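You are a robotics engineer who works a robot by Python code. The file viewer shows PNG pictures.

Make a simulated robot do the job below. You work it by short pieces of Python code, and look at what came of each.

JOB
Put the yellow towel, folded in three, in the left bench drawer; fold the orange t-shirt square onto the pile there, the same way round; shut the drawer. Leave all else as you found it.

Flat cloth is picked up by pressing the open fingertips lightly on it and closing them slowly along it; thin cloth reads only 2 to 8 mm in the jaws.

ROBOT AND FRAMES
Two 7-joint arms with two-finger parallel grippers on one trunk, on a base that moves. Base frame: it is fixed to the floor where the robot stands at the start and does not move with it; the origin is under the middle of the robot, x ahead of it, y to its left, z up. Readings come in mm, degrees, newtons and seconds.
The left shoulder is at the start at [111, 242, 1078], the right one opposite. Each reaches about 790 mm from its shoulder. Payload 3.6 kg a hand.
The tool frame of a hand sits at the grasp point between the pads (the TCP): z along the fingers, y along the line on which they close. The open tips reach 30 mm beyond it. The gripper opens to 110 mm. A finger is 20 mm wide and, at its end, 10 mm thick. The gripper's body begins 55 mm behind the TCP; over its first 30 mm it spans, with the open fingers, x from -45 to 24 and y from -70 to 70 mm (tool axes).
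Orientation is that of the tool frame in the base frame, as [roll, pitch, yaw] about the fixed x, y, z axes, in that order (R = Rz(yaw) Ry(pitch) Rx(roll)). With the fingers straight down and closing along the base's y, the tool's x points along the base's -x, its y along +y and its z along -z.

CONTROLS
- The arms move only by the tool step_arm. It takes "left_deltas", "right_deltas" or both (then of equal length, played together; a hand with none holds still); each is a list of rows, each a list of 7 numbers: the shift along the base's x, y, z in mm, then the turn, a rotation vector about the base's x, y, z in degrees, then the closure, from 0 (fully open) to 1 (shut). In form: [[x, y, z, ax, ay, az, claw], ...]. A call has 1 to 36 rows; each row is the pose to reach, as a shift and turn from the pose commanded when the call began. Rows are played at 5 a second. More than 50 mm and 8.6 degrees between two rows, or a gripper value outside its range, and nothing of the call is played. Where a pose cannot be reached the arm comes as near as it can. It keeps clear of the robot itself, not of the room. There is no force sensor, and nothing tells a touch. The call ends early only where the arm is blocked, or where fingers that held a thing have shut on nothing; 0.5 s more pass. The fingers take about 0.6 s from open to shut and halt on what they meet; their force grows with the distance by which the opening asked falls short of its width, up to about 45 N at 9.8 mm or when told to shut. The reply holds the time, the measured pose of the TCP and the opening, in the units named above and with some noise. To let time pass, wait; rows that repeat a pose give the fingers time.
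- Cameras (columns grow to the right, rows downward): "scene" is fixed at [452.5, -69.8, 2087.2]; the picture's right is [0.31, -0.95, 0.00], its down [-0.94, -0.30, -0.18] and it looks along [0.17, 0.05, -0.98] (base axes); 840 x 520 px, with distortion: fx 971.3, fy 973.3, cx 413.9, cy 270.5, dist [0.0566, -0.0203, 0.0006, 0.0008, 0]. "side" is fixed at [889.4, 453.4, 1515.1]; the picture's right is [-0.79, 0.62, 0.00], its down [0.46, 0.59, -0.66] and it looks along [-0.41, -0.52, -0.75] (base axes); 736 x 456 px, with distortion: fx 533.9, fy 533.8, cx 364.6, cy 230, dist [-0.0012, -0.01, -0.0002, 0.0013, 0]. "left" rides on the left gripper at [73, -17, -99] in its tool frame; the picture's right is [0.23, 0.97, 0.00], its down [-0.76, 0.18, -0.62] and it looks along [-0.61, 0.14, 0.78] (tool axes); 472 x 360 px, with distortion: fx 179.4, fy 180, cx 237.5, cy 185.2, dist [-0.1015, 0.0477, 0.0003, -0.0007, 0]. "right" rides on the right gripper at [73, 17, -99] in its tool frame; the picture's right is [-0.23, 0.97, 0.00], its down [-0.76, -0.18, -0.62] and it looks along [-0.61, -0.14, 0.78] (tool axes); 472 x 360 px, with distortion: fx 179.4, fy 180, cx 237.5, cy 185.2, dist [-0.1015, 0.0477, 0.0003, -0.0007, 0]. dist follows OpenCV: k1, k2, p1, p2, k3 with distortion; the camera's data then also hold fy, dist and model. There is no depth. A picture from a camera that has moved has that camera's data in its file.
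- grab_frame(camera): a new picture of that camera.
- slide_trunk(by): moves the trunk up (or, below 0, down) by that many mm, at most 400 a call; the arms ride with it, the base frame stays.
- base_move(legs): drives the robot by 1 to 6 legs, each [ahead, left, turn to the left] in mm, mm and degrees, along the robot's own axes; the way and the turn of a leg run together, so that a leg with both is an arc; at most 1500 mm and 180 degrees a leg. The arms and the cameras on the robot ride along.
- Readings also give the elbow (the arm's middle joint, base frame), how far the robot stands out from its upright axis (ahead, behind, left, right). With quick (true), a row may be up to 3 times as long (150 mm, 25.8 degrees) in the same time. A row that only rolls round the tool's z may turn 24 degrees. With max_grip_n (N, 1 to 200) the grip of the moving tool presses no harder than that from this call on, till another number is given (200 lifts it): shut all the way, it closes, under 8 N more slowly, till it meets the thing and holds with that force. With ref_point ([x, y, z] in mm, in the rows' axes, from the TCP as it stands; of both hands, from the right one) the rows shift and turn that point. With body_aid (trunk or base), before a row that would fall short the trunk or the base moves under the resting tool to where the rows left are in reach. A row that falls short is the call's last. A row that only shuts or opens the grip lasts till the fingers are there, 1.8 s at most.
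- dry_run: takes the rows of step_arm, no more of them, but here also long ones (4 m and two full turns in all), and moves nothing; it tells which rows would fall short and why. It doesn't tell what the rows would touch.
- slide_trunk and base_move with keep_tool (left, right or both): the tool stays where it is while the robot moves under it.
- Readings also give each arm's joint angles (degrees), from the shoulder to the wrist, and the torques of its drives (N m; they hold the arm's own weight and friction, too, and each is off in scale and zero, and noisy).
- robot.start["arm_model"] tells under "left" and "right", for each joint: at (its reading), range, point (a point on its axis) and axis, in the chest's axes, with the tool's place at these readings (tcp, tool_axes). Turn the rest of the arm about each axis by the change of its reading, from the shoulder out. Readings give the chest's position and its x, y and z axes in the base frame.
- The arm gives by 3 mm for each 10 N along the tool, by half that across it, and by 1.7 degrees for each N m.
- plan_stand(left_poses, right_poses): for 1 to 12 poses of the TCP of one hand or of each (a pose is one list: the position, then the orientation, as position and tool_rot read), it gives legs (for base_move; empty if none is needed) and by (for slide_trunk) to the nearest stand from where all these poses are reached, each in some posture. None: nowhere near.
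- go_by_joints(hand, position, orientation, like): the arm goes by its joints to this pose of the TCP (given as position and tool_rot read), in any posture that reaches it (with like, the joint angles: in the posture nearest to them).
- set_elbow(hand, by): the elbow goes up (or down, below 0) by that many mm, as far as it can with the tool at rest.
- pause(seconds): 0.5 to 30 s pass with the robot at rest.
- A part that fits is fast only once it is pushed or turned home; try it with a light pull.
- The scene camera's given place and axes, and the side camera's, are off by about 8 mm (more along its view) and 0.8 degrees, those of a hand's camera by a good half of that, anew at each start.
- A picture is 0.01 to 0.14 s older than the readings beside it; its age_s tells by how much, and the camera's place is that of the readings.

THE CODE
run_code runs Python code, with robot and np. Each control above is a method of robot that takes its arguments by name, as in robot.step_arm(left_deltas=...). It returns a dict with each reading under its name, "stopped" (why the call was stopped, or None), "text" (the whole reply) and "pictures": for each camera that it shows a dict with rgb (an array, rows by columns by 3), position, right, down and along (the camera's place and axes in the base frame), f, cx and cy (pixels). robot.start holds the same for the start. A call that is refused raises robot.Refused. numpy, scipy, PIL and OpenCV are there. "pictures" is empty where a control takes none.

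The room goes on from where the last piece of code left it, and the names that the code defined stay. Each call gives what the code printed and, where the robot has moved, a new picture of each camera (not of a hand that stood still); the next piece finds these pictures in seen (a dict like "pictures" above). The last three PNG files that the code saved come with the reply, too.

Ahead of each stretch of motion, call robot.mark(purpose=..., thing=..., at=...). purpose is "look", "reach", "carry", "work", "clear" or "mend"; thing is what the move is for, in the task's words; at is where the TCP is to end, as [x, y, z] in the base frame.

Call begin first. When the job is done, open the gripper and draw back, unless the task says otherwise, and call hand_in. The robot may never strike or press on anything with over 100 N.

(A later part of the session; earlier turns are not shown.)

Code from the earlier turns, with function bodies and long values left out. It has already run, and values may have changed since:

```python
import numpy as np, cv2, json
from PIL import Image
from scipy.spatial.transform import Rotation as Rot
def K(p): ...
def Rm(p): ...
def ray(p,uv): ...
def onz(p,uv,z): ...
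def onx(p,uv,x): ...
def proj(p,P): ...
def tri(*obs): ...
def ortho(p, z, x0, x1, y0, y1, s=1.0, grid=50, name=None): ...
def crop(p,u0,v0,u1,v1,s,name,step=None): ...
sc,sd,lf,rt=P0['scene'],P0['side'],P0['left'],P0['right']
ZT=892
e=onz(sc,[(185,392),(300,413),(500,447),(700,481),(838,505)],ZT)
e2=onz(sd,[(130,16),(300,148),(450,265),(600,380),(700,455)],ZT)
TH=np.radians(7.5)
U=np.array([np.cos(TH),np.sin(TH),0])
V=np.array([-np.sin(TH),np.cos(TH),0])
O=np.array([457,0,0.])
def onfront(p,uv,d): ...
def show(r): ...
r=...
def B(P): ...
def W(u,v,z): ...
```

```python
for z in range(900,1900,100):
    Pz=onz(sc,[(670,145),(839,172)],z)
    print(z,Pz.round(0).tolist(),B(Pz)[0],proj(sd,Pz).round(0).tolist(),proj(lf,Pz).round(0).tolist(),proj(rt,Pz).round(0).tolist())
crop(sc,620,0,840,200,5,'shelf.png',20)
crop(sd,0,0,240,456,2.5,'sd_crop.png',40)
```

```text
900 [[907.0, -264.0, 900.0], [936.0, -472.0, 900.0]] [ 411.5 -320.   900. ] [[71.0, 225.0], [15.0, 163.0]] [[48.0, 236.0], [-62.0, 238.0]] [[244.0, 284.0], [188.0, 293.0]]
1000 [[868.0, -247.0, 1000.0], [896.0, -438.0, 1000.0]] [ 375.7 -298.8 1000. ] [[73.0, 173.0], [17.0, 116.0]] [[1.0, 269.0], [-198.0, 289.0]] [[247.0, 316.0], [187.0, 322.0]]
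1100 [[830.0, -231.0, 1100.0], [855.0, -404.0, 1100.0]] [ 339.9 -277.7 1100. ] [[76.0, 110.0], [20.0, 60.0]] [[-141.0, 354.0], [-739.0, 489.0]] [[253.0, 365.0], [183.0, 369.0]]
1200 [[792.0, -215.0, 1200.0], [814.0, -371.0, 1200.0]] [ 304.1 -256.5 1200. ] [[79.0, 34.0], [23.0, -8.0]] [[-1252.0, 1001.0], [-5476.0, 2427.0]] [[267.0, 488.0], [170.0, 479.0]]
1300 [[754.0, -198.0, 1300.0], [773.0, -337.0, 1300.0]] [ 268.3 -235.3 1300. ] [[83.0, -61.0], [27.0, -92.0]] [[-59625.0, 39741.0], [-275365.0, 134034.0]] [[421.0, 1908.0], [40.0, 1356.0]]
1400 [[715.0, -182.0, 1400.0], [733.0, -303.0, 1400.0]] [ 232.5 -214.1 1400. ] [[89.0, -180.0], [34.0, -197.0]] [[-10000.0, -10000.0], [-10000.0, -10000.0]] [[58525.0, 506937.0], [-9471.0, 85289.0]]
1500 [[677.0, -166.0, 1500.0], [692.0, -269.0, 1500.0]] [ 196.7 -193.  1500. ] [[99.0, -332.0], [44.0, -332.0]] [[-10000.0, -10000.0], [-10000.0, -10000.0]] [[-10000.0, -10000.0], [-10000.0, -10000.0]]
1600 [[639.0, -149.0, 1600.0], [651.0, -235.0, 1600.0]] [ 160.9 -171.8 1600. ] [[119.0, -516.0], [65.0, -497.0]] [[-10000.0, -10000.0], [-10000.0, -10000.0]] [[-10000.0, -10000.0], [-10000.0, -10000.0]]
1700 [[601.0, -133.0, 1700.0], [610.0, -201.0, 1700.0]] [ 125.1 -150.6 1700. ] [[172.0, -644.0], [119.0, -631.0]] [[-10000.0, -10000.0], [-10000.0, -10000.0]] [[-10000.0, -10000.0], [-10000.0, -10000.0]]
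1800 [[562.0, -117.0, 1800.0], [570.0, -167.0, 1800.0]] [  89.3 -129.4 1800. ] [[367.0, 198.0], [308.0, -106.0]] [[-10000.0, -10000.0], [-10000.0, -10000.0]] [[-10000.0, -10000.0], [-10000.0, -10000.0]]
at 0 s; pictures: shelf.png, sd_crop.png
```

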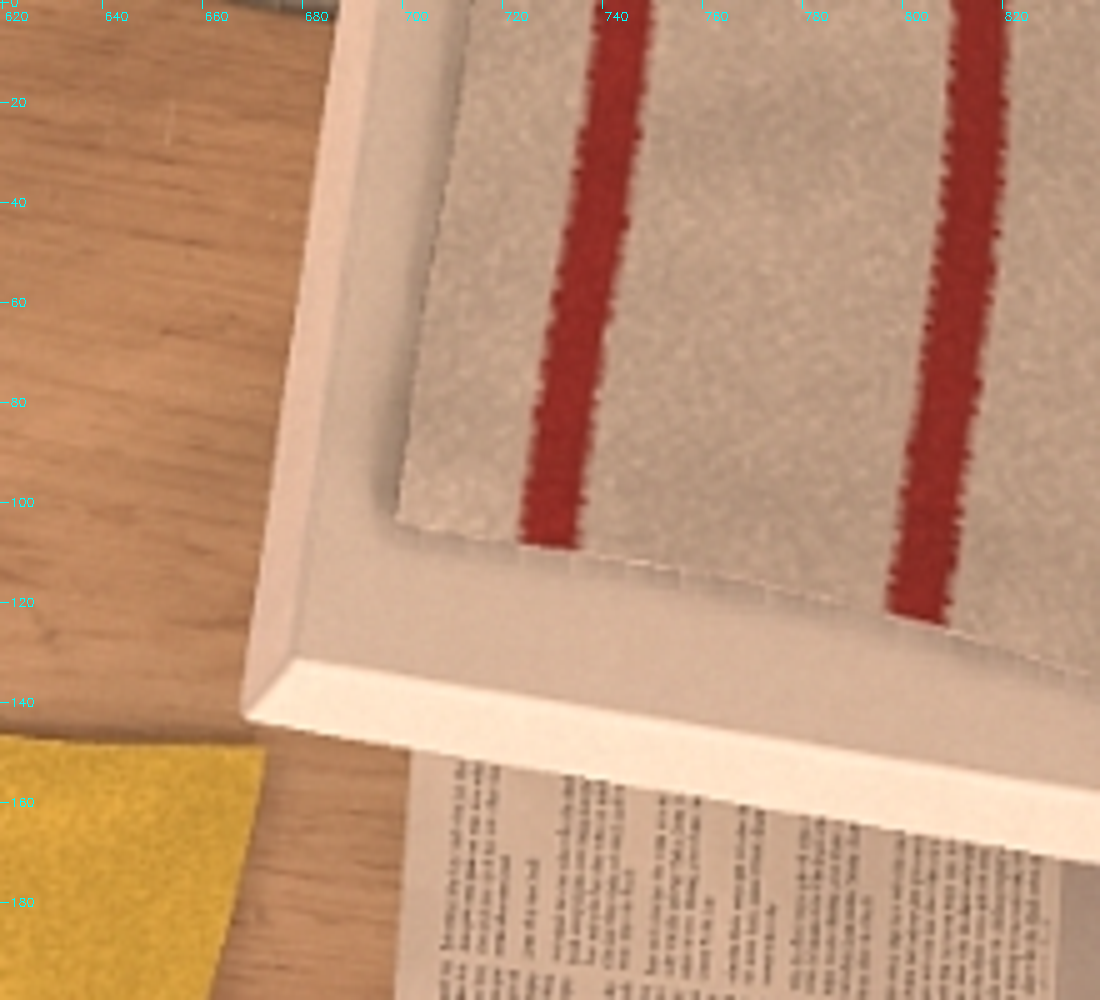

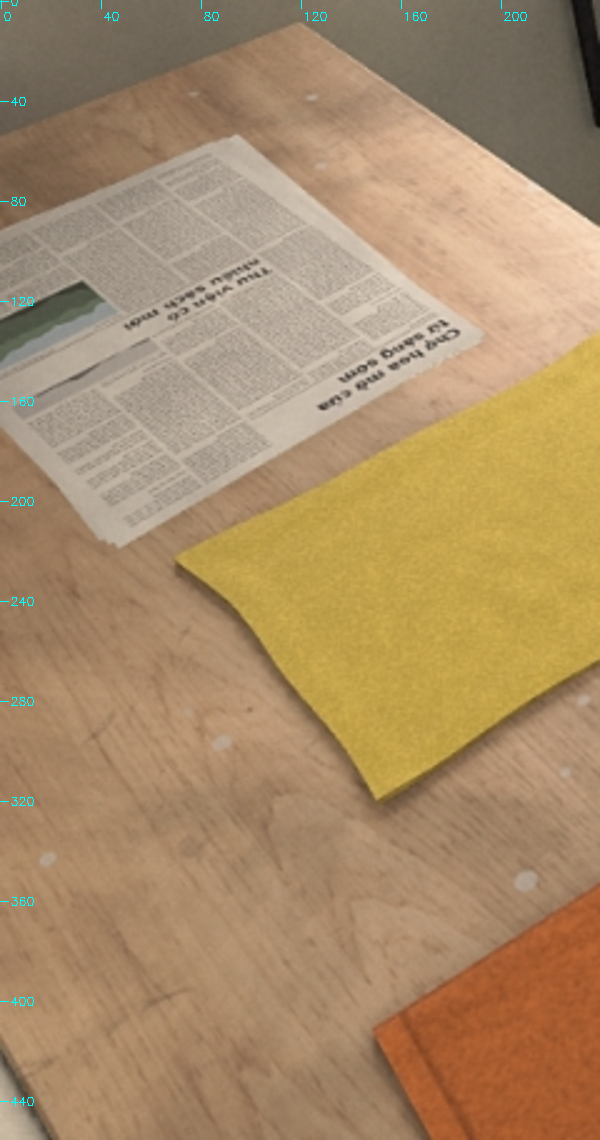

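```python
from scipy.optimize import least_squares
from scipy.spatial.transform import Slerp
AM=robot.start['arm_model']
def fk(hand,q,chest_p,chest_R):
    m=AM[hand];R=np.eye(3);t=np.zeros(3);pts=[]
    for i in range(7):
        a=np.array(m['axis'][i]);a=a/np.linalg.norm(a);p=np.array(m['point'][i])
        pts.append(R@p+t)
        Ri=Rot.from_rotvec(a*np.radians(q[i]-m['at'][i])).as_matrix()
        t=t+R@(p-Ri@p);R=R@Ri
    T=R@np.array(m['tcp'])+t;Rt=R@np.array(m['tool_axes']).T
    return chest_p+chest_R@T,chest_R@Rt,[chest_p+chest_R@p for p in pts]
def chest(r): return np.array(r['chest position']),np.array(r['chest axes']).T
def RR(rpy): return Rot.from_euler('xyz',rpy,degrees=True)
S=robot.start
for h in('left','right'):
    p,R,pts=fk(h,S[h+'_joint angles'],*chest(S));print(p.round(1),Rot.from_matrix(R).as_euler('xyz',degrees=True).round(1),pts[3].round(0))
def ik(hand,P,R,q0,cp,cR,w=0.02):
    rg=np.array(AM[hand]['range']);q0=np.clip(q0,rg[:,0]+.1,rg[:,1]-.1)
    def f(q):
        p,Rq,_=fk(hand,q,cp,cR)
        return np.r_[p-P,Rot.from_matrix(Rq@R.as_matrix().T).as_rotvec()*300,w*(q-q0)]
    s=least_squares(f,q0,bounds=(rg[:,0],rg[:,1]))
    return s.x,np.linalg.norm(s.fun[:6])
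def down(yaw,lean=0,lean_dir=0):
    # fingers down, tool x at heading yaw; then fingers leaned by 'lean' deg toward heading lean_dir
    ax=np.array([np.sin(np.radians(lean_dir)),-np.cos(np.radians(lean_dir)),0])
    return Rot.from_rotvec(ax*np.radians(lean))*RR([180,0,yaw])
print(down(180,30,0).apply([0,0,1]))
# towel poses in the frame of a stand at u=-300, v=-170
for h,vv,yaws in(('left',-105+170,(90,270,180)),('right',-292+170,(90,270,180))):
    for yaw in yaws:
        out=[]
        q=np.array(S[h+'_joint angles']);p0=np.array(S[h+'_position'])
        for x,z in((360,922),(470,1020),(590,930),(690,922)):
            q,er=ik(h,np.array([x,vv,z]),down(yaw),q,*chest(S));out.append((q.round(0).tolist(),round(er,1)))
        rows=[[x-p0[0],vv-p0[1],z-p0[2],0,0,yaw-180,0] for x,z in((360,922),(470,1020),(590,930),(690,922))]
        print(h,yaw,robot.dry_run(**{h+'_deltas':rows})['text'][:400])
        for o in out: print('   ',o)
```

```text
[ 460.4  183.5 1088.2] [180.    0.  179.6] [ 320.  429. 1218.]
[ 381.8 -157.6 1046.5] [179.9   0.2 179.7] [ 330. -438. 1186.]
[ 5.00000000e-01  1.22464680e-16 -8.66025404e-01]
left 90 every row is in reach
    ([99.0, 24.0, -77.0, 130.0, 137.0, -126.0, 60.0], np.float64(0.0))
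    ([111.0, 22.0, -73.0, 103.0, 152.0, -137.0, 45.0], np.float64(0.0))
    ([96.0, 13.0, -68.0, 75.0, 127.0, -137.0, 20.0], np.float64(0.0))
    ([106.0, -12.0, -73.0, 12.0, 113.0, -116.0, -28.0], np.float64(2.4))
left 270 every row is in reach
    ([165.0, 1.0, -138.0, 130.0, 151.0, -39.0, 172.0], np.float64(0.0))
    ([159.0, 11.0, -132.0, 103.0, 164.0, -75.0, 168.0], np.float64(0.0))
    ([137.0, 4.0, -137.0, 75.0, 159.0, -76.0, 157.0], np.float64(0.0))
    ([112.0, -13.0, -127.0, 11.0, 164.0, -108.0, 146.0], np.float64(2.5))
left 180 every row is in reach
    ([119.0, 25.0, -96.0, 130.0, 130.0, -98.0, 133.0], np.float64(0.0))
    ([126.0, 24.0, -92.0, 103.0, 148.0, -113.0, 116.0], np.float64(0.0))
    ([111.0, 16.0, -92.0, 75.0, 132.0, -111.0, 95.0], np.float64(0.0))
    ([108.0, -11.0, -91.0, 12.0, 130.0, -113.0, 60.0], np.float64(2.5))
right 90 every row is in reach
    ([99.0, 37.0, -76.0, 136.0, -130.0, 125.0, -35.0], np.float64(0.0))
    ([115.0, 33.0, -78.0, 108.0, -124.0, 131.0, -60.0], np.float64(0.0))
    ([107.0, 24.0, -85.0, 81.0, -129.0, 118.0, -73.0], np.float64(0.0))
    ([108.0, 4.0, -88.0, 33.0, -128.0, 114.0, -99.0], np.float64(0.0))
right 270 right hand would fall short: row 1, 2, 3, 4 (row 1: joint 7 at its end (1 is at the shoulder); short by 52.0 mm and 37.0 degrees; another posture of the arm reaches the last pose; with body_aid the robot looks for a place from which the rows are in reach)
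    ([159.0, 12.0, -138.0, 144.0, -90.0, 39.0, -172.0], np.float64(50.5))
    ([168.0, 12.0, -144.0, 136.0, -90.0, 34.0, -172.0], np.float64(144.3))
    ([148.0, 10.0, -147.0, 117.0, -103.0, 35.0, -172.0], np.float64(151.4))
    ([140.0, 10.0, -147.0, 103.0, -108.0, 34.0, -172.0], np.float64(193.5))
right 180 right hand would fall short: row 4 (row 4: joint 7 at its end (1 is at the shoulder); short by 28.0 mm and 0.0 degrees; another posture of the arm reaches the last pose; with body_aid the robot looks for a place from which the rows are in reach)
    ([113.0, 38.0, -90.0, 136.0, -116.0, 107.0, -116.0], np.float64(0.0))
    ([126.0, 34.0, -91.0, 108.0, -109.0, 117.0, -144.0], np.float64(0.0))
    ([115.0, 24.0, -98.0, 81.0, -114.0, 106.0, -158.0], np.float64(0.0))
    ([120.0, 8.0, -119.0, 49.0, -90.0, 93.0, -172.0], np.float64(20.4))
at 0 s; pictures: scene, side
```

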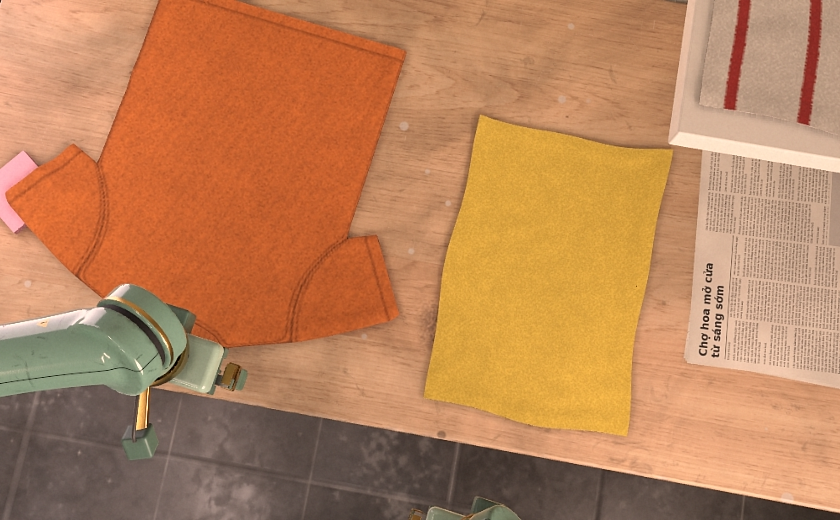

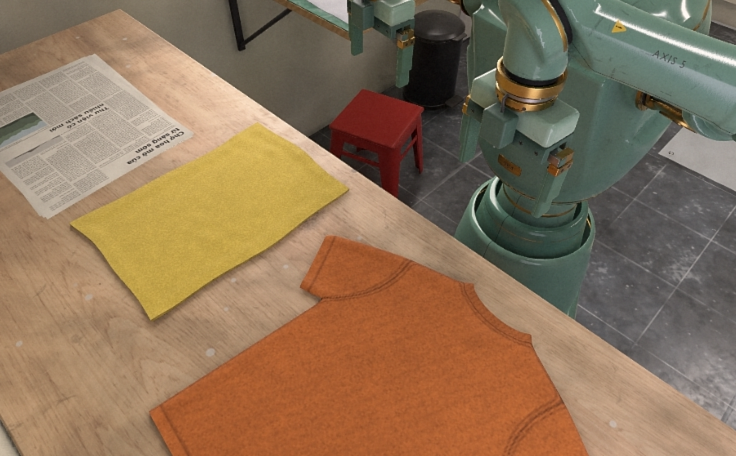

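```python
from scipy.interpolate import PchipInterpolator
HD=7.5
S=robot.start;CMD={};CLAW={'left':0.,'right':0.}
def sync(hands=('left','right')):
    for h in hands: CMD[h]=(np.array(S[h+'_position'],float),RR(S[h+'_tool_rot']))
sync()
def upd(r):
    global S
    S=dict(S);S.update({k:v for k,v in r.items()})
def st():
    print('t',S['time'],'stopped',S['stopped'],'base',S['robot x, y, heading'],'uv',B(S['robot x, y, heading'])[0][:2],'chest',S['chest position'])
    for h in('left','right'):
        print(h,'uvz',B(S[h+'_position'])[0],'err',(np.array(S[h+'_position'])-CMD[h][0]).round(1),'rot',S[h+'_tool_rot'],'gap',S[h+'_finger_gap'],'\n   q',S[h+'_joint angles'],'tau',S[h+'_joint torques'],'elb',B(S[h+'_elbow'])[0])
def cl(gap): return float(np.clip(1-gap/110,0,1))
def track(h,wps,n):
    # wps: (row, position or None, rotation or None, gap or None); smooth through them
    p,R=CMD[h];c=CLAW[h];T=[0];P=[p];Q=[np.zeros(3)];C=[c]
    for t,pp,rr,g in wps:
        T.append(t);P.append(P[-1] if pp is None else np.array(pp,float))
        Q.append(Q[-1] if rr is None else (rr*R.inv()).as_rotvec(degrees=True));C.append(C[-1] if g is None else cl(g))
    T2=[-1]+T+[T[-1]+1]
    X=np.c_[np.array(P)-p,np.array(Q)];X=np.r_[X[:1],X,X[-1:]]
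    ts=np.minimum(np.arange(1,n+1),T[-1])
    return np.c_[PchipInterpolator(T2,X)(ts),np.interp(ts,T,C)]
def lim(rows):
    a=np.r_[np.zeros((1,7)),rows];r=Rot.from_rotvec(a[:,3:6],degrees=True)
    return round(float(np.linalg.norm(np.diff(a[:,:3],axis=0),axis=1).max()),1),round(float(np.degrees((r[1:]*r[:-1].inv()).magnitude()).max()),1)
def play(rows,dry=False,**kw):
    args={h+'_deltas':np.round(v,3).tolist() for h,v in rows.items()}
    d=robot.dry_run(**args)['text']
    if dry or 'every row is in reach' not in d:
        print('DRY',{h:lim(v) for h,v in rows.items()},d)
        if dry or not kw.pop('force',False): return False
    kw.pop('force',None)
    r=robot.step_arm(**args,**kw);upd(r)
    for h,v in rows.items():
        p,R=CMD[h];CMD[h]=(p+v[-1,:3],Rot.from_rotvec(v[-1,3:6],degrees=True)*R);CLAW[h]=v[-1,6]
    if r['stopped']: print('STOPPED',r['stopped']);sync(rows.keys())
    return not r['stopped']
def go(L=None,R=None,dry=False,**kw):
    n=int(max(w[-1][0] for w in(L,R) if w))
    rows={h:track(h,w,n) for h,w in(('left',L),('right',R)) if w}
    return play(rows,dry,**kw)
def leg(u,v,hd=HD):
    x,y,a=S['robot x, y, heading'];d=W(u,v,0)[:2]-[x,y];th=np.radians(hd-a)
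    m=np.radians(a)+th/2;k=np.sinc(th/2/np.pi)
    return [float((d[0]*np.cos(m)+d[1]*np.sin(m))/k),float((-d[0]*np.sin(m)+d[1]*np.cos(m))/k),float(hd-a)]
def drive(u,v,hd=HD,**kw):
    r=robot.base_move(legs=[leg(u,v,hd)],**kw);upd(r)
    if 'keep_tool' not in kw: sync()
    if r['stopped']: print('STOPPED',r['stopped'])
    return not r['stopped']
def D(yaw,lean=0,ld=0): return down(yaw+HD,lean,ld+HD)
def mark(p,t,at): robot.mark(purpose=p,thing=t,at=[round(float(a),1) for a in at])
mark('reach','yellow towel',W(72,-94,922))
if drive(-278,-195):
    st()
    go(L=[(14,W(72,-95,965),D(90),40)],R=[(14,W(72,-297,965),D(90),40)],dry=True)
```

```text
t 3.5 stopped None base [204.6, -234.5, 7.8] uv [-280.8 -199.5] chest [297.6, -223.5, 1083.3]
left uvz [ 180.9  -16.7 1087.9] err [0. 0. 0.] rot [179.9, 0.0, -172.9] gap 110.1 
   q [139.3, 42.1, -96.0, 106.5, 162.2, -123.2, 107.8] tau [11.64, -2.04, 6.57, -2.69, 0.16, -0.05, -0.13] elb [  39.2  228.8 1217.9]
right uvz [ 102.5 -358.3 1046.1] err [0. 0. 0.] rot [179.9, 0.1, -172.8] gap 110.1 
   q [130.5, 44.3, -84.7, 126.3, -102.2, 119.9, -135.8] tau [11.94, -0.87, 5.72, -3.09, -0.03, -0.05, -0.04] elb [  50.  -639.  1186.1]
DRY {'left': (19.4, 9.5), 'right': (11.3, 9.5)} every row is in reach
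at 3 s; pictures: scene, right, left, side
```

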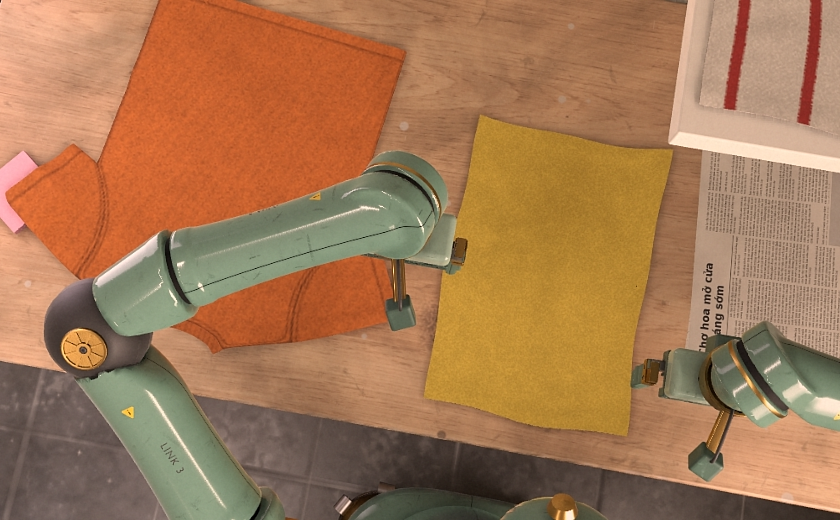

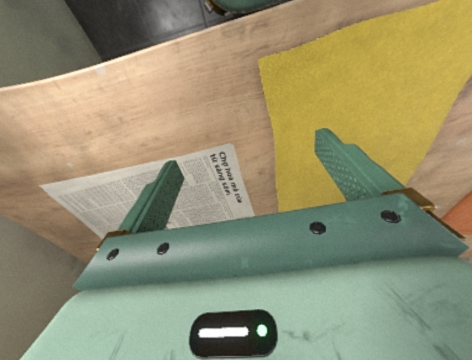

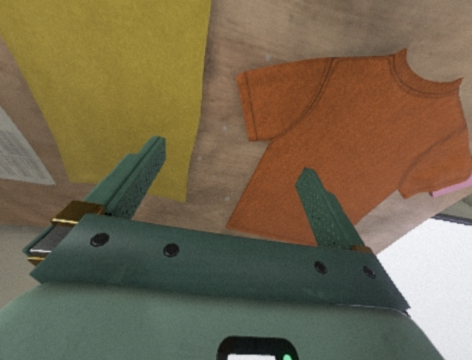

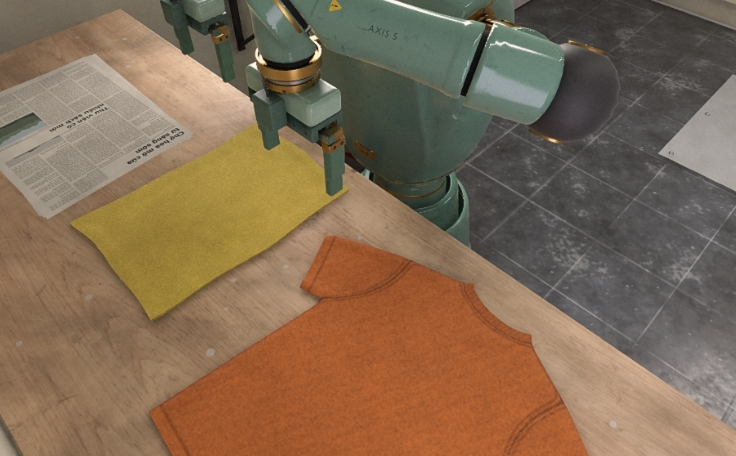

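```python
P1=dict(seen)
print(B(tri((rt,(186,207)),(P1['right'],(258,57)))[0]),tri((rt,(186,207)),(P1['right'],(258,57))))
print('R',B(onz(P1['right'],[(258,57),(231,143)],895)))
print('L',B(onz(P1['left'],[(187,202),(236,72),(248,140),(406,48),(227,229)],895)))
print('sc',B(onz(sc,[(627,435),(686,360),(481,115),(398,316),(378,235),(214,352),(405,50)],895)))
print(tri((lf,(239.5,120.5)),(P1['left'],(406,48))),tri((lf,(155,194)),(P1['left'],(248,140))))
go(L=[(16,W(72,-95,965),D(90),42)],R=[(16,W(72,-297,965),D(90),42)]);st()
```

```text
[[  45.6 -317.1  881.5]] (array([ 543.6, -308.4,  881.5]), [1.4, 1.4])
R [[  43.9 -319.1  895. ]
 [ 142.5 -377.6  895. ]]
L [[406.9 -83.5 895. ]
 [134.9 -29.5 895. ]
 [232.2  13.4 895. ]
 [ 58.  185.3 895. ]
 [482.1  22.8 895. ]]
sc [[  44.4 -319.   895. ]
 [ 146.7 -376.8  895. ]
 [ 410.   -78.5  895. ]
 [ 136.2  -21.3  895. ]
 [ 232.2   22.1  895. ]
 [  52.2  192.5  895. ]
 [ 478.8   33.2  895. ]]
(array([486.8, 193.9, 888.1]), [2.7, 2.7]) (array([686.4,  43.6, 889.4]), [1.7, 1.7])
t 7.1 stopped None base [204.5, -234.4, 7.8] uv [-280.9 -199.4] chest [297.5, -223.1, 1083.0]
left uvz [ 72.1 -94.8 964.8] err [ 0.1  0.2 -0.2] rot [180.0, 0.0, 97.7] gap 41.9 
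   q [108.2, 32.9, -75.7, 134.5, 146.4, -123.5, 56.1] tau [11.77, -0.9, 5.56, -1.15, 0.15, 0.08, -0.08] elb [ 107.4  187.7 1100.9]
right uvz [  71.6 -296.8  964.8] err [-0.5  0.2 -0.2] rot [180.0, 0.2, 97.7] gap 41.9 
   q [112.6, 31.6, -80.1, 133.6, -115.0, 117.6, -26.4] tau [13.15, 1.21, 5.84, -1.7, -0.01, -0.09, -0.08] elb [ 109.3 -581.2 1121. ]
at 7 s; pictures: scene, right, left, side
```

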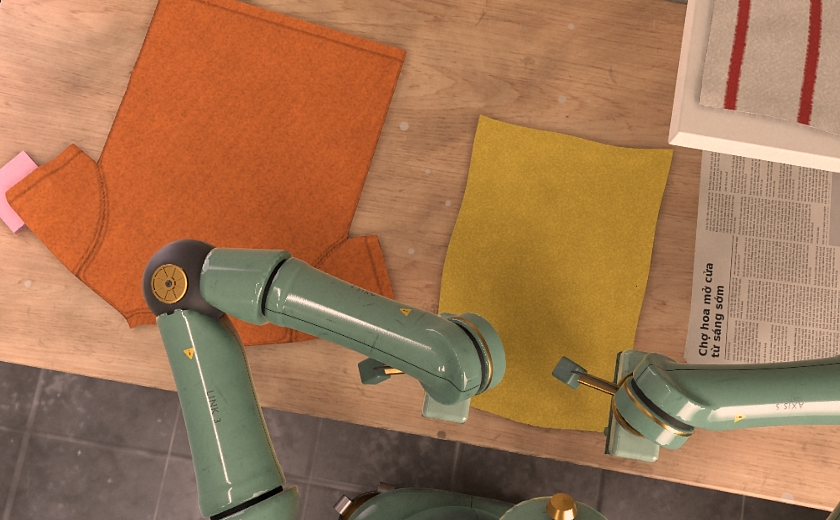

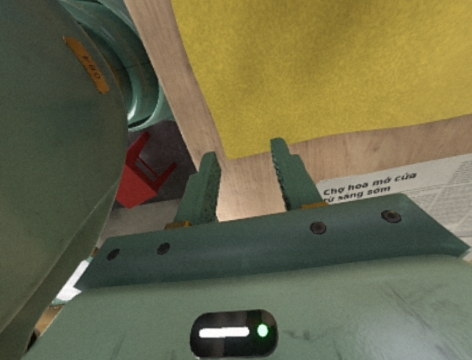

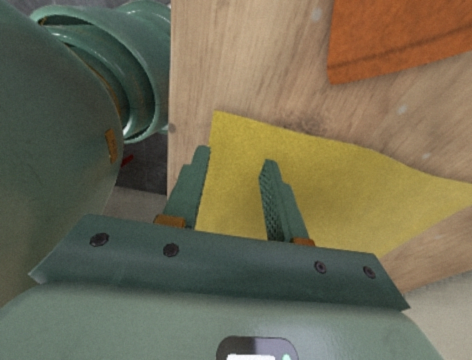

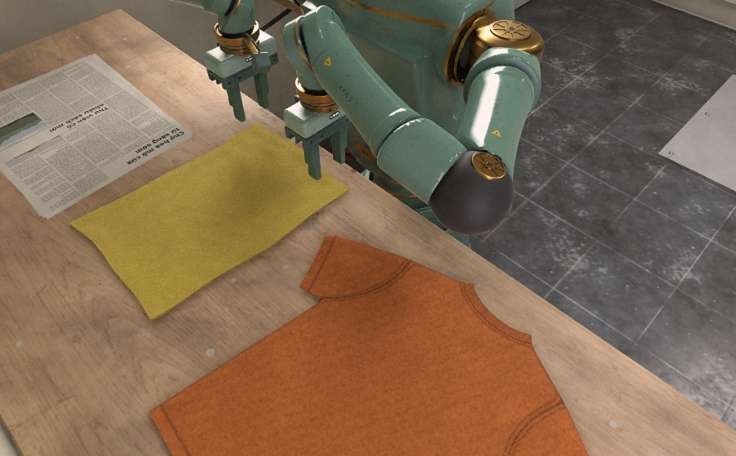

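```python
P2=dict(seen)
a=np.hstack([ortho(P2['left'],893,430,730,-400,50,1.5),ortho(P2['right'],893,430,730,-400,50,1.5)])
b=np.hstack([ortho(sc,893,430,730,-400,50,1.5),ortho(P1['right'],893,430,730,-400,50,1.5)])
Image.fromarray(np.vstack([a,b])).save('o.png')
crop(P2['left'],160,90,320,220,6,'l.png',10);crop(P2['right'],170,110,330,220,6,'r.png',10)
for h in('left','right'):
    p=np.array(S[h+'_position']);R=RR(S[h+'_tool_rot']);g=S[h+'_finger_gap']/2
    print(h,proj(P2[h],[p+R.apply([x,y,30]) for x in(10,-10) for y in(-g-10,-g,g,g+10)]).round(1).tolist())
```

```text
left [[201.8, 139.7], [214.6, 142.3], [265.9, 153.2], [277.4, 155.8], [199.2, 161.5], [211.0, 163.7], [258.6, 173.0], [269.4, 175.2]]
right [[197.6, 157.1], [209.2, 154.6], [260.5, 143.6], [273.3, 141.0], [205.7, 176.4], [216.5, 174.3], [264.2, 165.0], [276.0, 162.7]]
at 7 s; pictures: o.png, l.png, r.png
```

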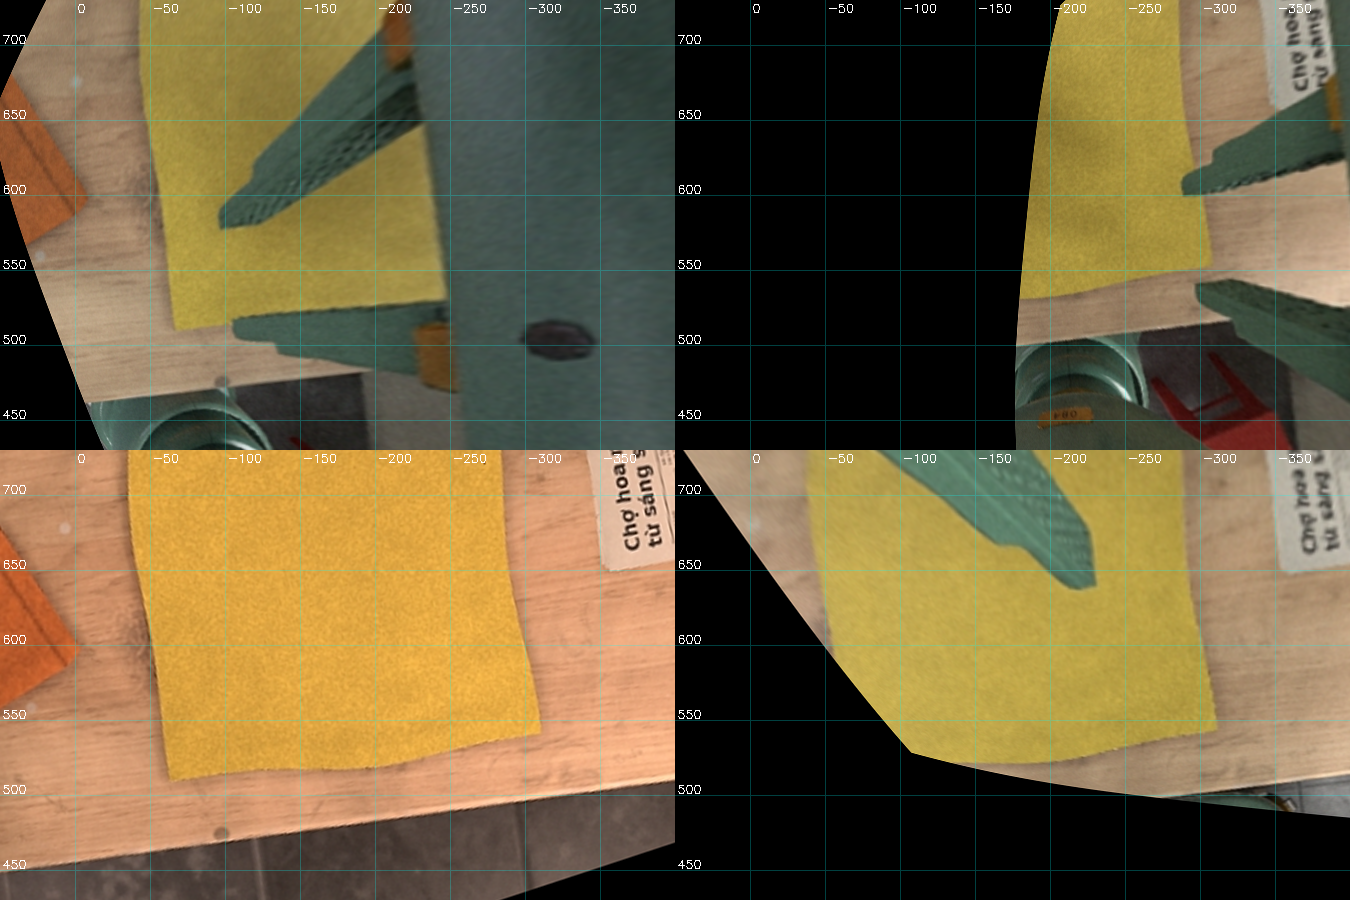

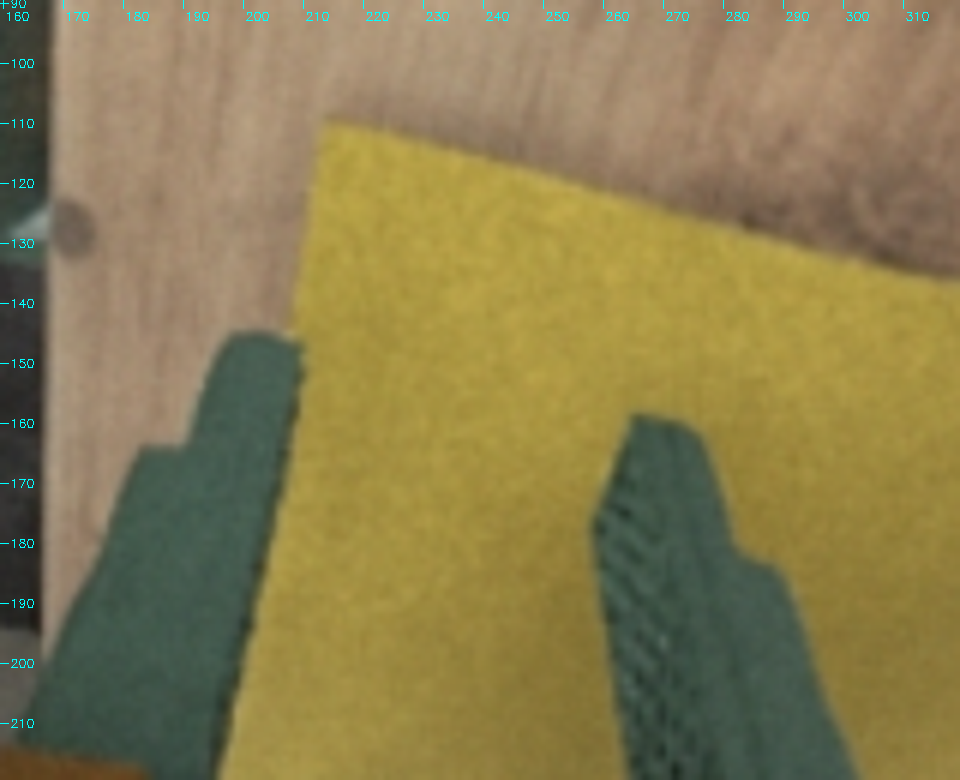

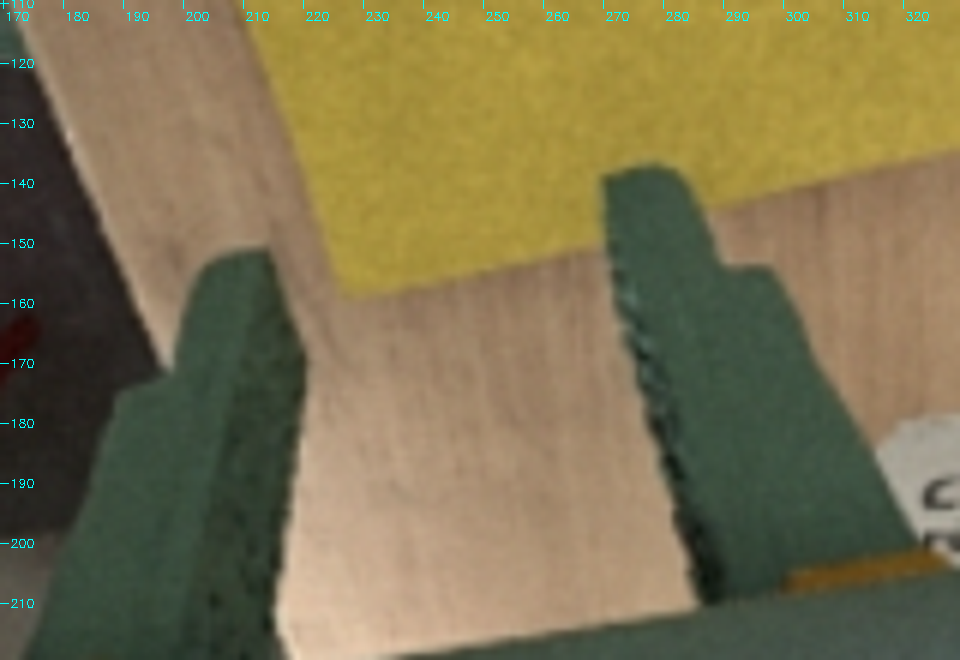

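```python
def refine(p,uv,w=3):
    g=cv2.cvtColor(np.ascontiguousarray(p['rgb']),cv2.COLOR_RGB2LAB)[...,2].astype(np.float32)
    c=cv2.cornerSubPix(g,np.array([[uv]],np.float32),(w,w),(-1,-1),(3,30,0.01))[0,0]
    return c if np.linalg.norm(c-uv)<2.5 else np.array(uv,float)
views={'sc':('scene',sc),'sd':('side',sd),'l0':('left',lf),'r0':('right',rt),'l1':('left',P1['left']),'r1':('right',P1['right']),'l2':('left',P2['left']),'r2':('right',P2['right'])}
obs={ # name:(height above bench,{view:uv})
'tNL':(3,{'sc':(424.5,398),'sd':(349,189),'l0':(78,101),'r0':(308,173.5),'l2':(213,109)}),
'tNR':(3,{'sc':(627,435.5),'sd':(258,123.5),'r0':(185,207),'r1':(258,57),'r2':(226.5,159.5)}),
'tFL':(3,{'sc':(480,114.5),'sd':(150.5,320),'l1':(187,202)}),
'tFR':(3,{'sc':(672.5,149.5),'sd':(70,224.5)}),
'knot':(0,{'sc':(441.3,434.3),'l0':(40,66.5),'r0':(286.5,158.5),'l2':(170.5,127.5)}),
'slv1':(2,{'sc':(398,316),'sd':(326,236),'l1':(236,72),'l2':(330,83)}),
'slv2':(2,{'sc':(378,235),'sd':(301,287),'l0':(155,194),'l1':(248,140)}),
'hemR':(2,{'sc':(405,50),'sd':(149.5,412),'l1':(227,229)}),
'colR':(2,{'sc':(214,352),'sd':(473,283),'l0':(239.5,120.5),'l1':(406,48)}),
'sp1':(0,{'sc':(404,126),'sd':(210,352)}),
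'sp2':(0,{'sc':(411,251),'l2':(402,109),'sd':(280,273)}),
}
obs['sp2'][1].pop('sd')
tips={'left':[((10,-21,30),(209.8,146.8)),((10,21,30),(265,158.5)),((-10,21,30),(258,176)),((10,-55,30),(165,137.5)),((-10,-55,30),(165.3,160)),((10,55,30),(304.5,167.5)),((-10,55,30),(295,184))],
'right':[((10,-21,30),(214,150.8)),((-10,-21,30),(220.5,169)),((10,21,30),(270,138.8)),((10,-55,30),(174,160)),((-10,-55,30),(183.5,177)),((10,55,30),(314.5,129)),((-10,55,30),(314.5,153))]}
def corr(p,c):
    R=Rm(p);q=dict(p);q['position']=p['position']+c[:3]@R
    R2=Rot.from_rotvec(c[3:],degrees=True).as_matrix()@R
    q['right'],q['down'],q['along']=R2;return q
TOOL2={h:(np.array(S[h+'_position']),RR(S[h+'_tool_rot'])) for h in('left','right')}
names=list(obs);cams=['scene','side','left','right']
def res(x):
    C={c:x[6*i:6*i+6] for i,c in enumerate(cams)};z=x[24];r=[]
    for i,n in enumerate(names):
        P=np.r_[x[25+2*i:27+2*i],z+obs[n][0]]
        for v,uv in obs[n][1].items():
            c,p=views[v];q=corr(p,C[c]);d=np.linalg.norm(P-q['position'])
            sg=np.hypot(0.8,(2.0*p['f']/d if c in('left','right') else 0))
            r+=list((proj(q,P)[0]-uv)/sg)
    for h in tips:
        q=corr(P2[h],C[h])
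        for t,uv in tips[h]: r+=list((proj(q,TOOL2[h][0]+TOOL2[h][1].apply(t))[0]-uv)/1.0)
    for c in cams:
        k=1 if c in('scene','side') else .55
        r+=list(C[c][:3]/(np.array([5,5,9])*k))+list(C[c][3:]/(0.5*k))
    return np.array(r)
x0=np.r_[np.zeros(24),892,np.concatenate([onz(sc,obs[n][1]['sc'],893)[0,:2] for n in names])]
s=least_squares(res,x0,loss='soft_l1');x=s.x
CC={c:x[6*i:6*i+6] for i,c in enumerate(cams)}
for c in cams: print(c,CC[c].round(2))
print('z',x[24],np.sqrt(np.linalg.inv(s.jac.T@s.jac)[24,24]),'rms',np.sqrt((s.fun**2).mean()))
for i,n in enumerate(names): print(n,B(np.r_[x[25+2*i:27+2*i],x[24]])[0])
print(s.fun.round(1))
```

```text
scene [ 0.7   0.03  4.71 -0.02 -0.21 -0.08]
side [1.7  2.88 3.18 0.2  0.04 0.31]
left [ 0.93 -4.92  6.26  0.19 -0.38  0.47]
right [-4.17  2.47  6.91 -0.14  0.29  0.15]
z 879.2788186567011 1.5355064020417728 rms 0.8088309047082944
tNL [ 45.7 -75.1 879.3]
tNR [  45.9 -325.2  879.3]
tFL [415.3 -83.  879.3]
tFR [ 412.9 -332.1  879.3]
knot [   5.9 -103.7  879.3]
slv1 [140.1 -26.1 879.3]
slv2 [235.1  17.9 879.3]
hemR [484.2  28.4 879.3]
colR [ 54.9 189.7 879.3]
sp1 [384.6  11.5 879.3]
sp2 [223.6 -27.2 879.3]
[-0.7 -0.1  0.3 -0.1 -1.   1.  -0.5 -1.6  0.4  0.7 -0.2 -0.3 -1.   0.5
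 -0.9  0.4 -0.3 -1.6 -0.5 -0.3  0.5  0.1  0.7  1.  -1.1  0.2 -0.2 -0.3
  0.  -0.6 -0.1  0.5 -0.   0.9 -0.  -1.2  0.5  0.5  0.6 -0.7  2.2 -1.1
  0.4  2.3 -0.5 -0.1 -0.2  0.9 -1.4  0.1  0.7  0.1  0.4  0.1 -0.   0.4
 -0.3  0.3  0.1 -1.5 -0.   0.1 -0.4  0.3  0.3  0.8  0.1 -0.5  0.1 -0.9
  0.5 -0.5  0.4  0.2  0.3 -0.3  1.5 -0.7  0.  -0.7 -0.7  2.   0.1 -1.1
 -0.2 -0.3  0.  -0.7 -0.8  1.5  0.1 -0.6  1.   2.2 -1.6 -0.1  0.1 -0.8
  0.6  1.7  0.2  0.3 -0.3  0.3  0.1  0.   0.5 -0.  -0.4 -0.2  0.3  0.6
  0.4  0.4  0.1  0.6  0.3 -1.8  1.3  0.7 -1.4  1.7 -1.5  0.9  1.4 -0.5
  1.1  0.5]
at 7 s; pictures: none, as the robot has not moved
```

```python
def cam(n,src=None): return corr((src or seen)[n],CC[n])
def fz(h,r=None,ref=None):
    # tool force from the change of joint torques against ref
    r=r or S;q=np.array(r[h+'_joint angles']);cp,cR=chest(r);p=fk(h,q,cp,cR)[0]
    J=np.array([(fk(h,q+np.eye(7)[i]*.1,cp,cR)[0]-p)/np.radians(.1)/1000 for i in range(7)])
    dt=np.array(r[h+'_joint torques'])-np.array(ref[h+'_joint torques'])
    return np.linalg.lstsq(J,-dt,rcond=None)[0].round(1)
Sh=S
go(L=[(6,W(77,-97,924),None,None)],R=[(6,W(75,-303,924),None,None)]);st()
print(fz('left',ref=Sh),fz('right',ref=Sh))
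```

```text
t 8.8 stopped None base [204.5, -234.4, 7.8] uv [-280.9 -199.4] chest [297.6, -223.2, 1083.0]
left uvz [ 77.2 -96.4 923.8] err [ 0.1  0.6 -0.2] rot [-179.9, 0.1, 97.8] gap 41.9 
   q [101.3, 33.1, -78.2, 135.2, 137.4, -122.7, 54.9] tau [11.21, 0.42, 6.2, -0.63, 0.17, 0.03, -0.15] elb [ 108.4  187.4 1066.8]
right uvz [  74.9 -302.6  923.8] err [-0.1  0.4 -0.2] rot [180.0, 0.2, 97.7] gap 41.9 
   q [108.2, 33.3, -85.0, 135.4, -120.6, 113.7, -25.3] tau [12.85, 0.02, 5.98, -0.94, 0.0, -0.05, -0.04] elb [ 107.9 -589.1 1096.9]
[ 1.4 -3.8 -1.5] [ 3.1 -2.3 -0.1]
at 9 s; pictures: scene, right, left, side
```

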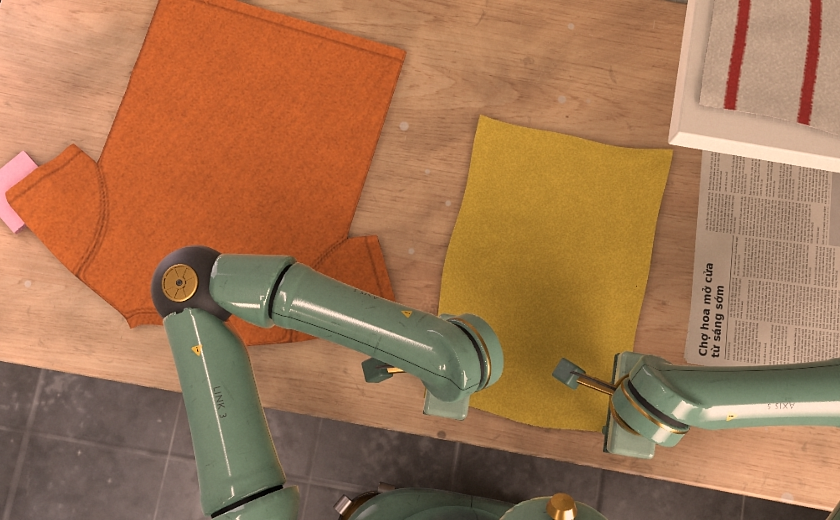

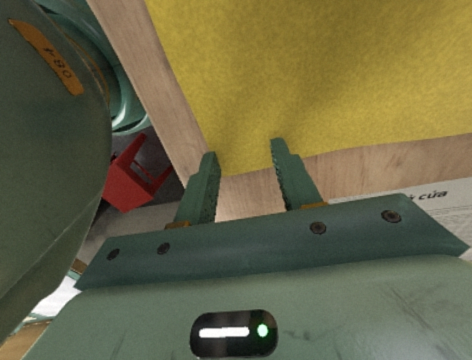

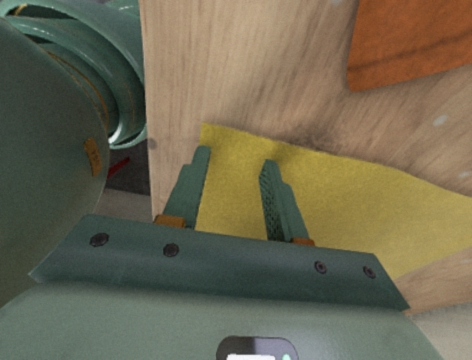

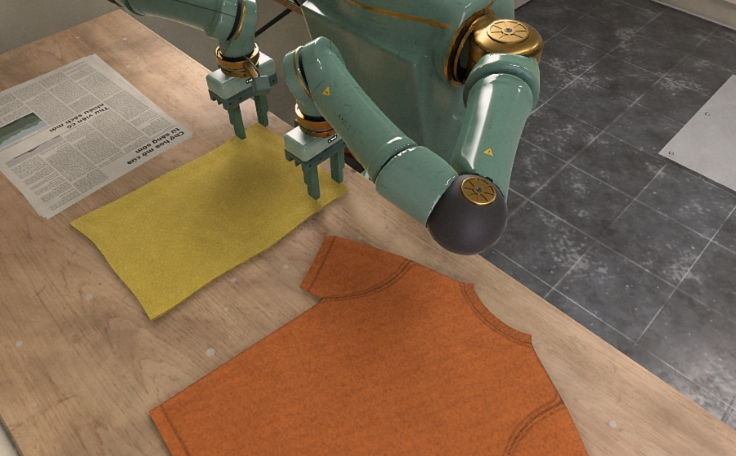

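```python
P3=dict(seen);S3=S
def sweep(pa,pb,box,zs,s=1.0):
    out=[]
    for z in zs:
        ims=[]
        for p in(pa,pb):
            g=ortho(p,z,*box,s=s,grid=0).astype(np.float32).sum(2)
            ims.append(cv2.GaussianBlur(g,(0,0),0.8)-cv2.GaussianBlur(g,(0,0),5))
        a,b=ims;m=4
        r=cv2.matchTemplate(a,b[m:-m,m:-m],cv2.TM_CCOEFF_NORMED)
        i=np.unravel_index(r.argmax(),r.shape)
        out.append((z,round(float(r[m,m]),2),round(float(r.max()),2),(int(i[0]-m),int(i[1]-m))))
    return out
print(sweep(cam('left',P2),cam('left',P3),(470,640,-75,40),range(870,900,2)))
print(sweep(cam('right',P2),cam('right',P3),(520,700,-275,-215),range(870,900,2)))
print(B(tri((cam('left',P2),(213,109)),(cam('left',P3),(202,122)))[0]),B(tri((cam('left',P2),(170.5,127.5)),(cam('left',P3),(152,144)))[0]))
a=np.hstack([ortho(cam('left'),883,450,650,-150,50,3),ortho(cam('right'),883,450,650,-380,-180,3)])
Image.fromarray(a).save('o.png')
```

```text
[(870, -0.09, 0.05, (4, -4)), (872, -0.09, 0.04, (4, -4)), (874, -0.08, 0.04, (4, -4)), (876, -0.08, 0.04, (4, -4)), (878, -0.08, 0.03, (4, -4)), (880, -0.08, 0.03, (4, -4)), (882, -0.08, 0.03, (4, -4)), (884, -0.08, 0.03, (4, -4)), (886, -0.08, 0.02, (4, -4)), (888, -0.08, 0.02, (4, -4)), (890, -0.08, 0.02, (4, -4)), (892, -0.09, 0.02, (4, -4)), (894, -0.09, 0.02, (4, -4)), (896, -0.09, 0.03, (4, -4)), (898, -0.1, 0.05, (4, -4))]
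[(870, 0.69, 0.69, (0, 0)), (872, 0.73, 0.73, (0, 0)), (874, 0.75, 0.75, (0, 0)), (876, 0.76, 0.76, (0, 0)), (878, 0.74, 0.74, (0, 0)), (880, 0.68, 0.68, (0, 0)), (882, 0.62, 0.62, (0, 0)), (884, 0.55, 0.55, (0, 0)), (886, 0.46, 0.46, (0, 0)), (888, 0.38, 0.38, (0, 0)), (890, 0.32, 0.32, (0, 0)), (892, 0.27, 0.27, (0, 0)), (894, 0.23, 0.25, (1, 0)), (896, 0.2, 0.23, (1, 0)), (898, 0.16, 0.2, (1, 0))]
[[ 45.  -74.6 880.8]] [[   4.8 -104.7  876.4]]
at 9 s; pictures: o.png
```

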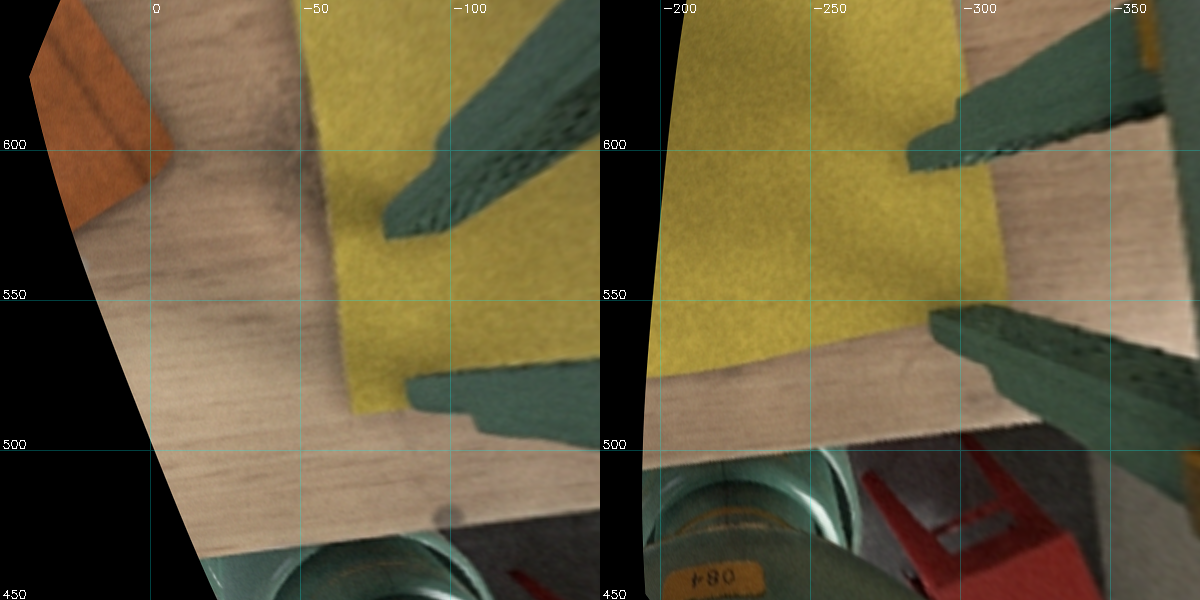

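```python
go(L=[(4,W(77,-95,909),None,None)],R=[(4,W(77,-305,909),None,None)]);st()
print(fz('left',ref=S3),fz('right',ref=S3))
a=np.hstack([ortho(cam('left'),880,450,650,-150,50,3),ortho(cam('right'),880,450,650,-380,-180,3)])
Image.fromarray(a).save('o.png')
```

```text
t 9.8 stopped None base [204.5, -234.4, 7.8] uv [-280.9 -199.4] chest [296.1, -223.5, 1083.5]
left uvz [ 76.6 -95.5 914.4] err [-0.3 -0.6  5.4] rot [179.8, 0.4, 97.8] gap 41.9 
   q [98.4, 33.4, -77.9, 135.6, 135.2, -123.5, 55.0] tau [8.03, 0.72, 2.23, 0.27, 0.32, -0.11, -0.14] elb [ 105.5  189.9 1053.8]
right uvz [  76.2 -304.3  912.3] err [-0.9  0.6  3.3] rot [179.8, 0.0, 97.3] gap 41.9 
   q [106.8, 33.9, -86.6, 135.5, -122.5, 112.4, -24.8] tau [10.26, 0.9, 3.68, -0.46, -0.18, 0.0, 0.07] elb [ 106.8 -591.8 1090. ]
[ 2.1 -1.8 13. ] [-0.6  2.1  9.4]
at 10 s; pictures: scene, right, left, side, o.png
```

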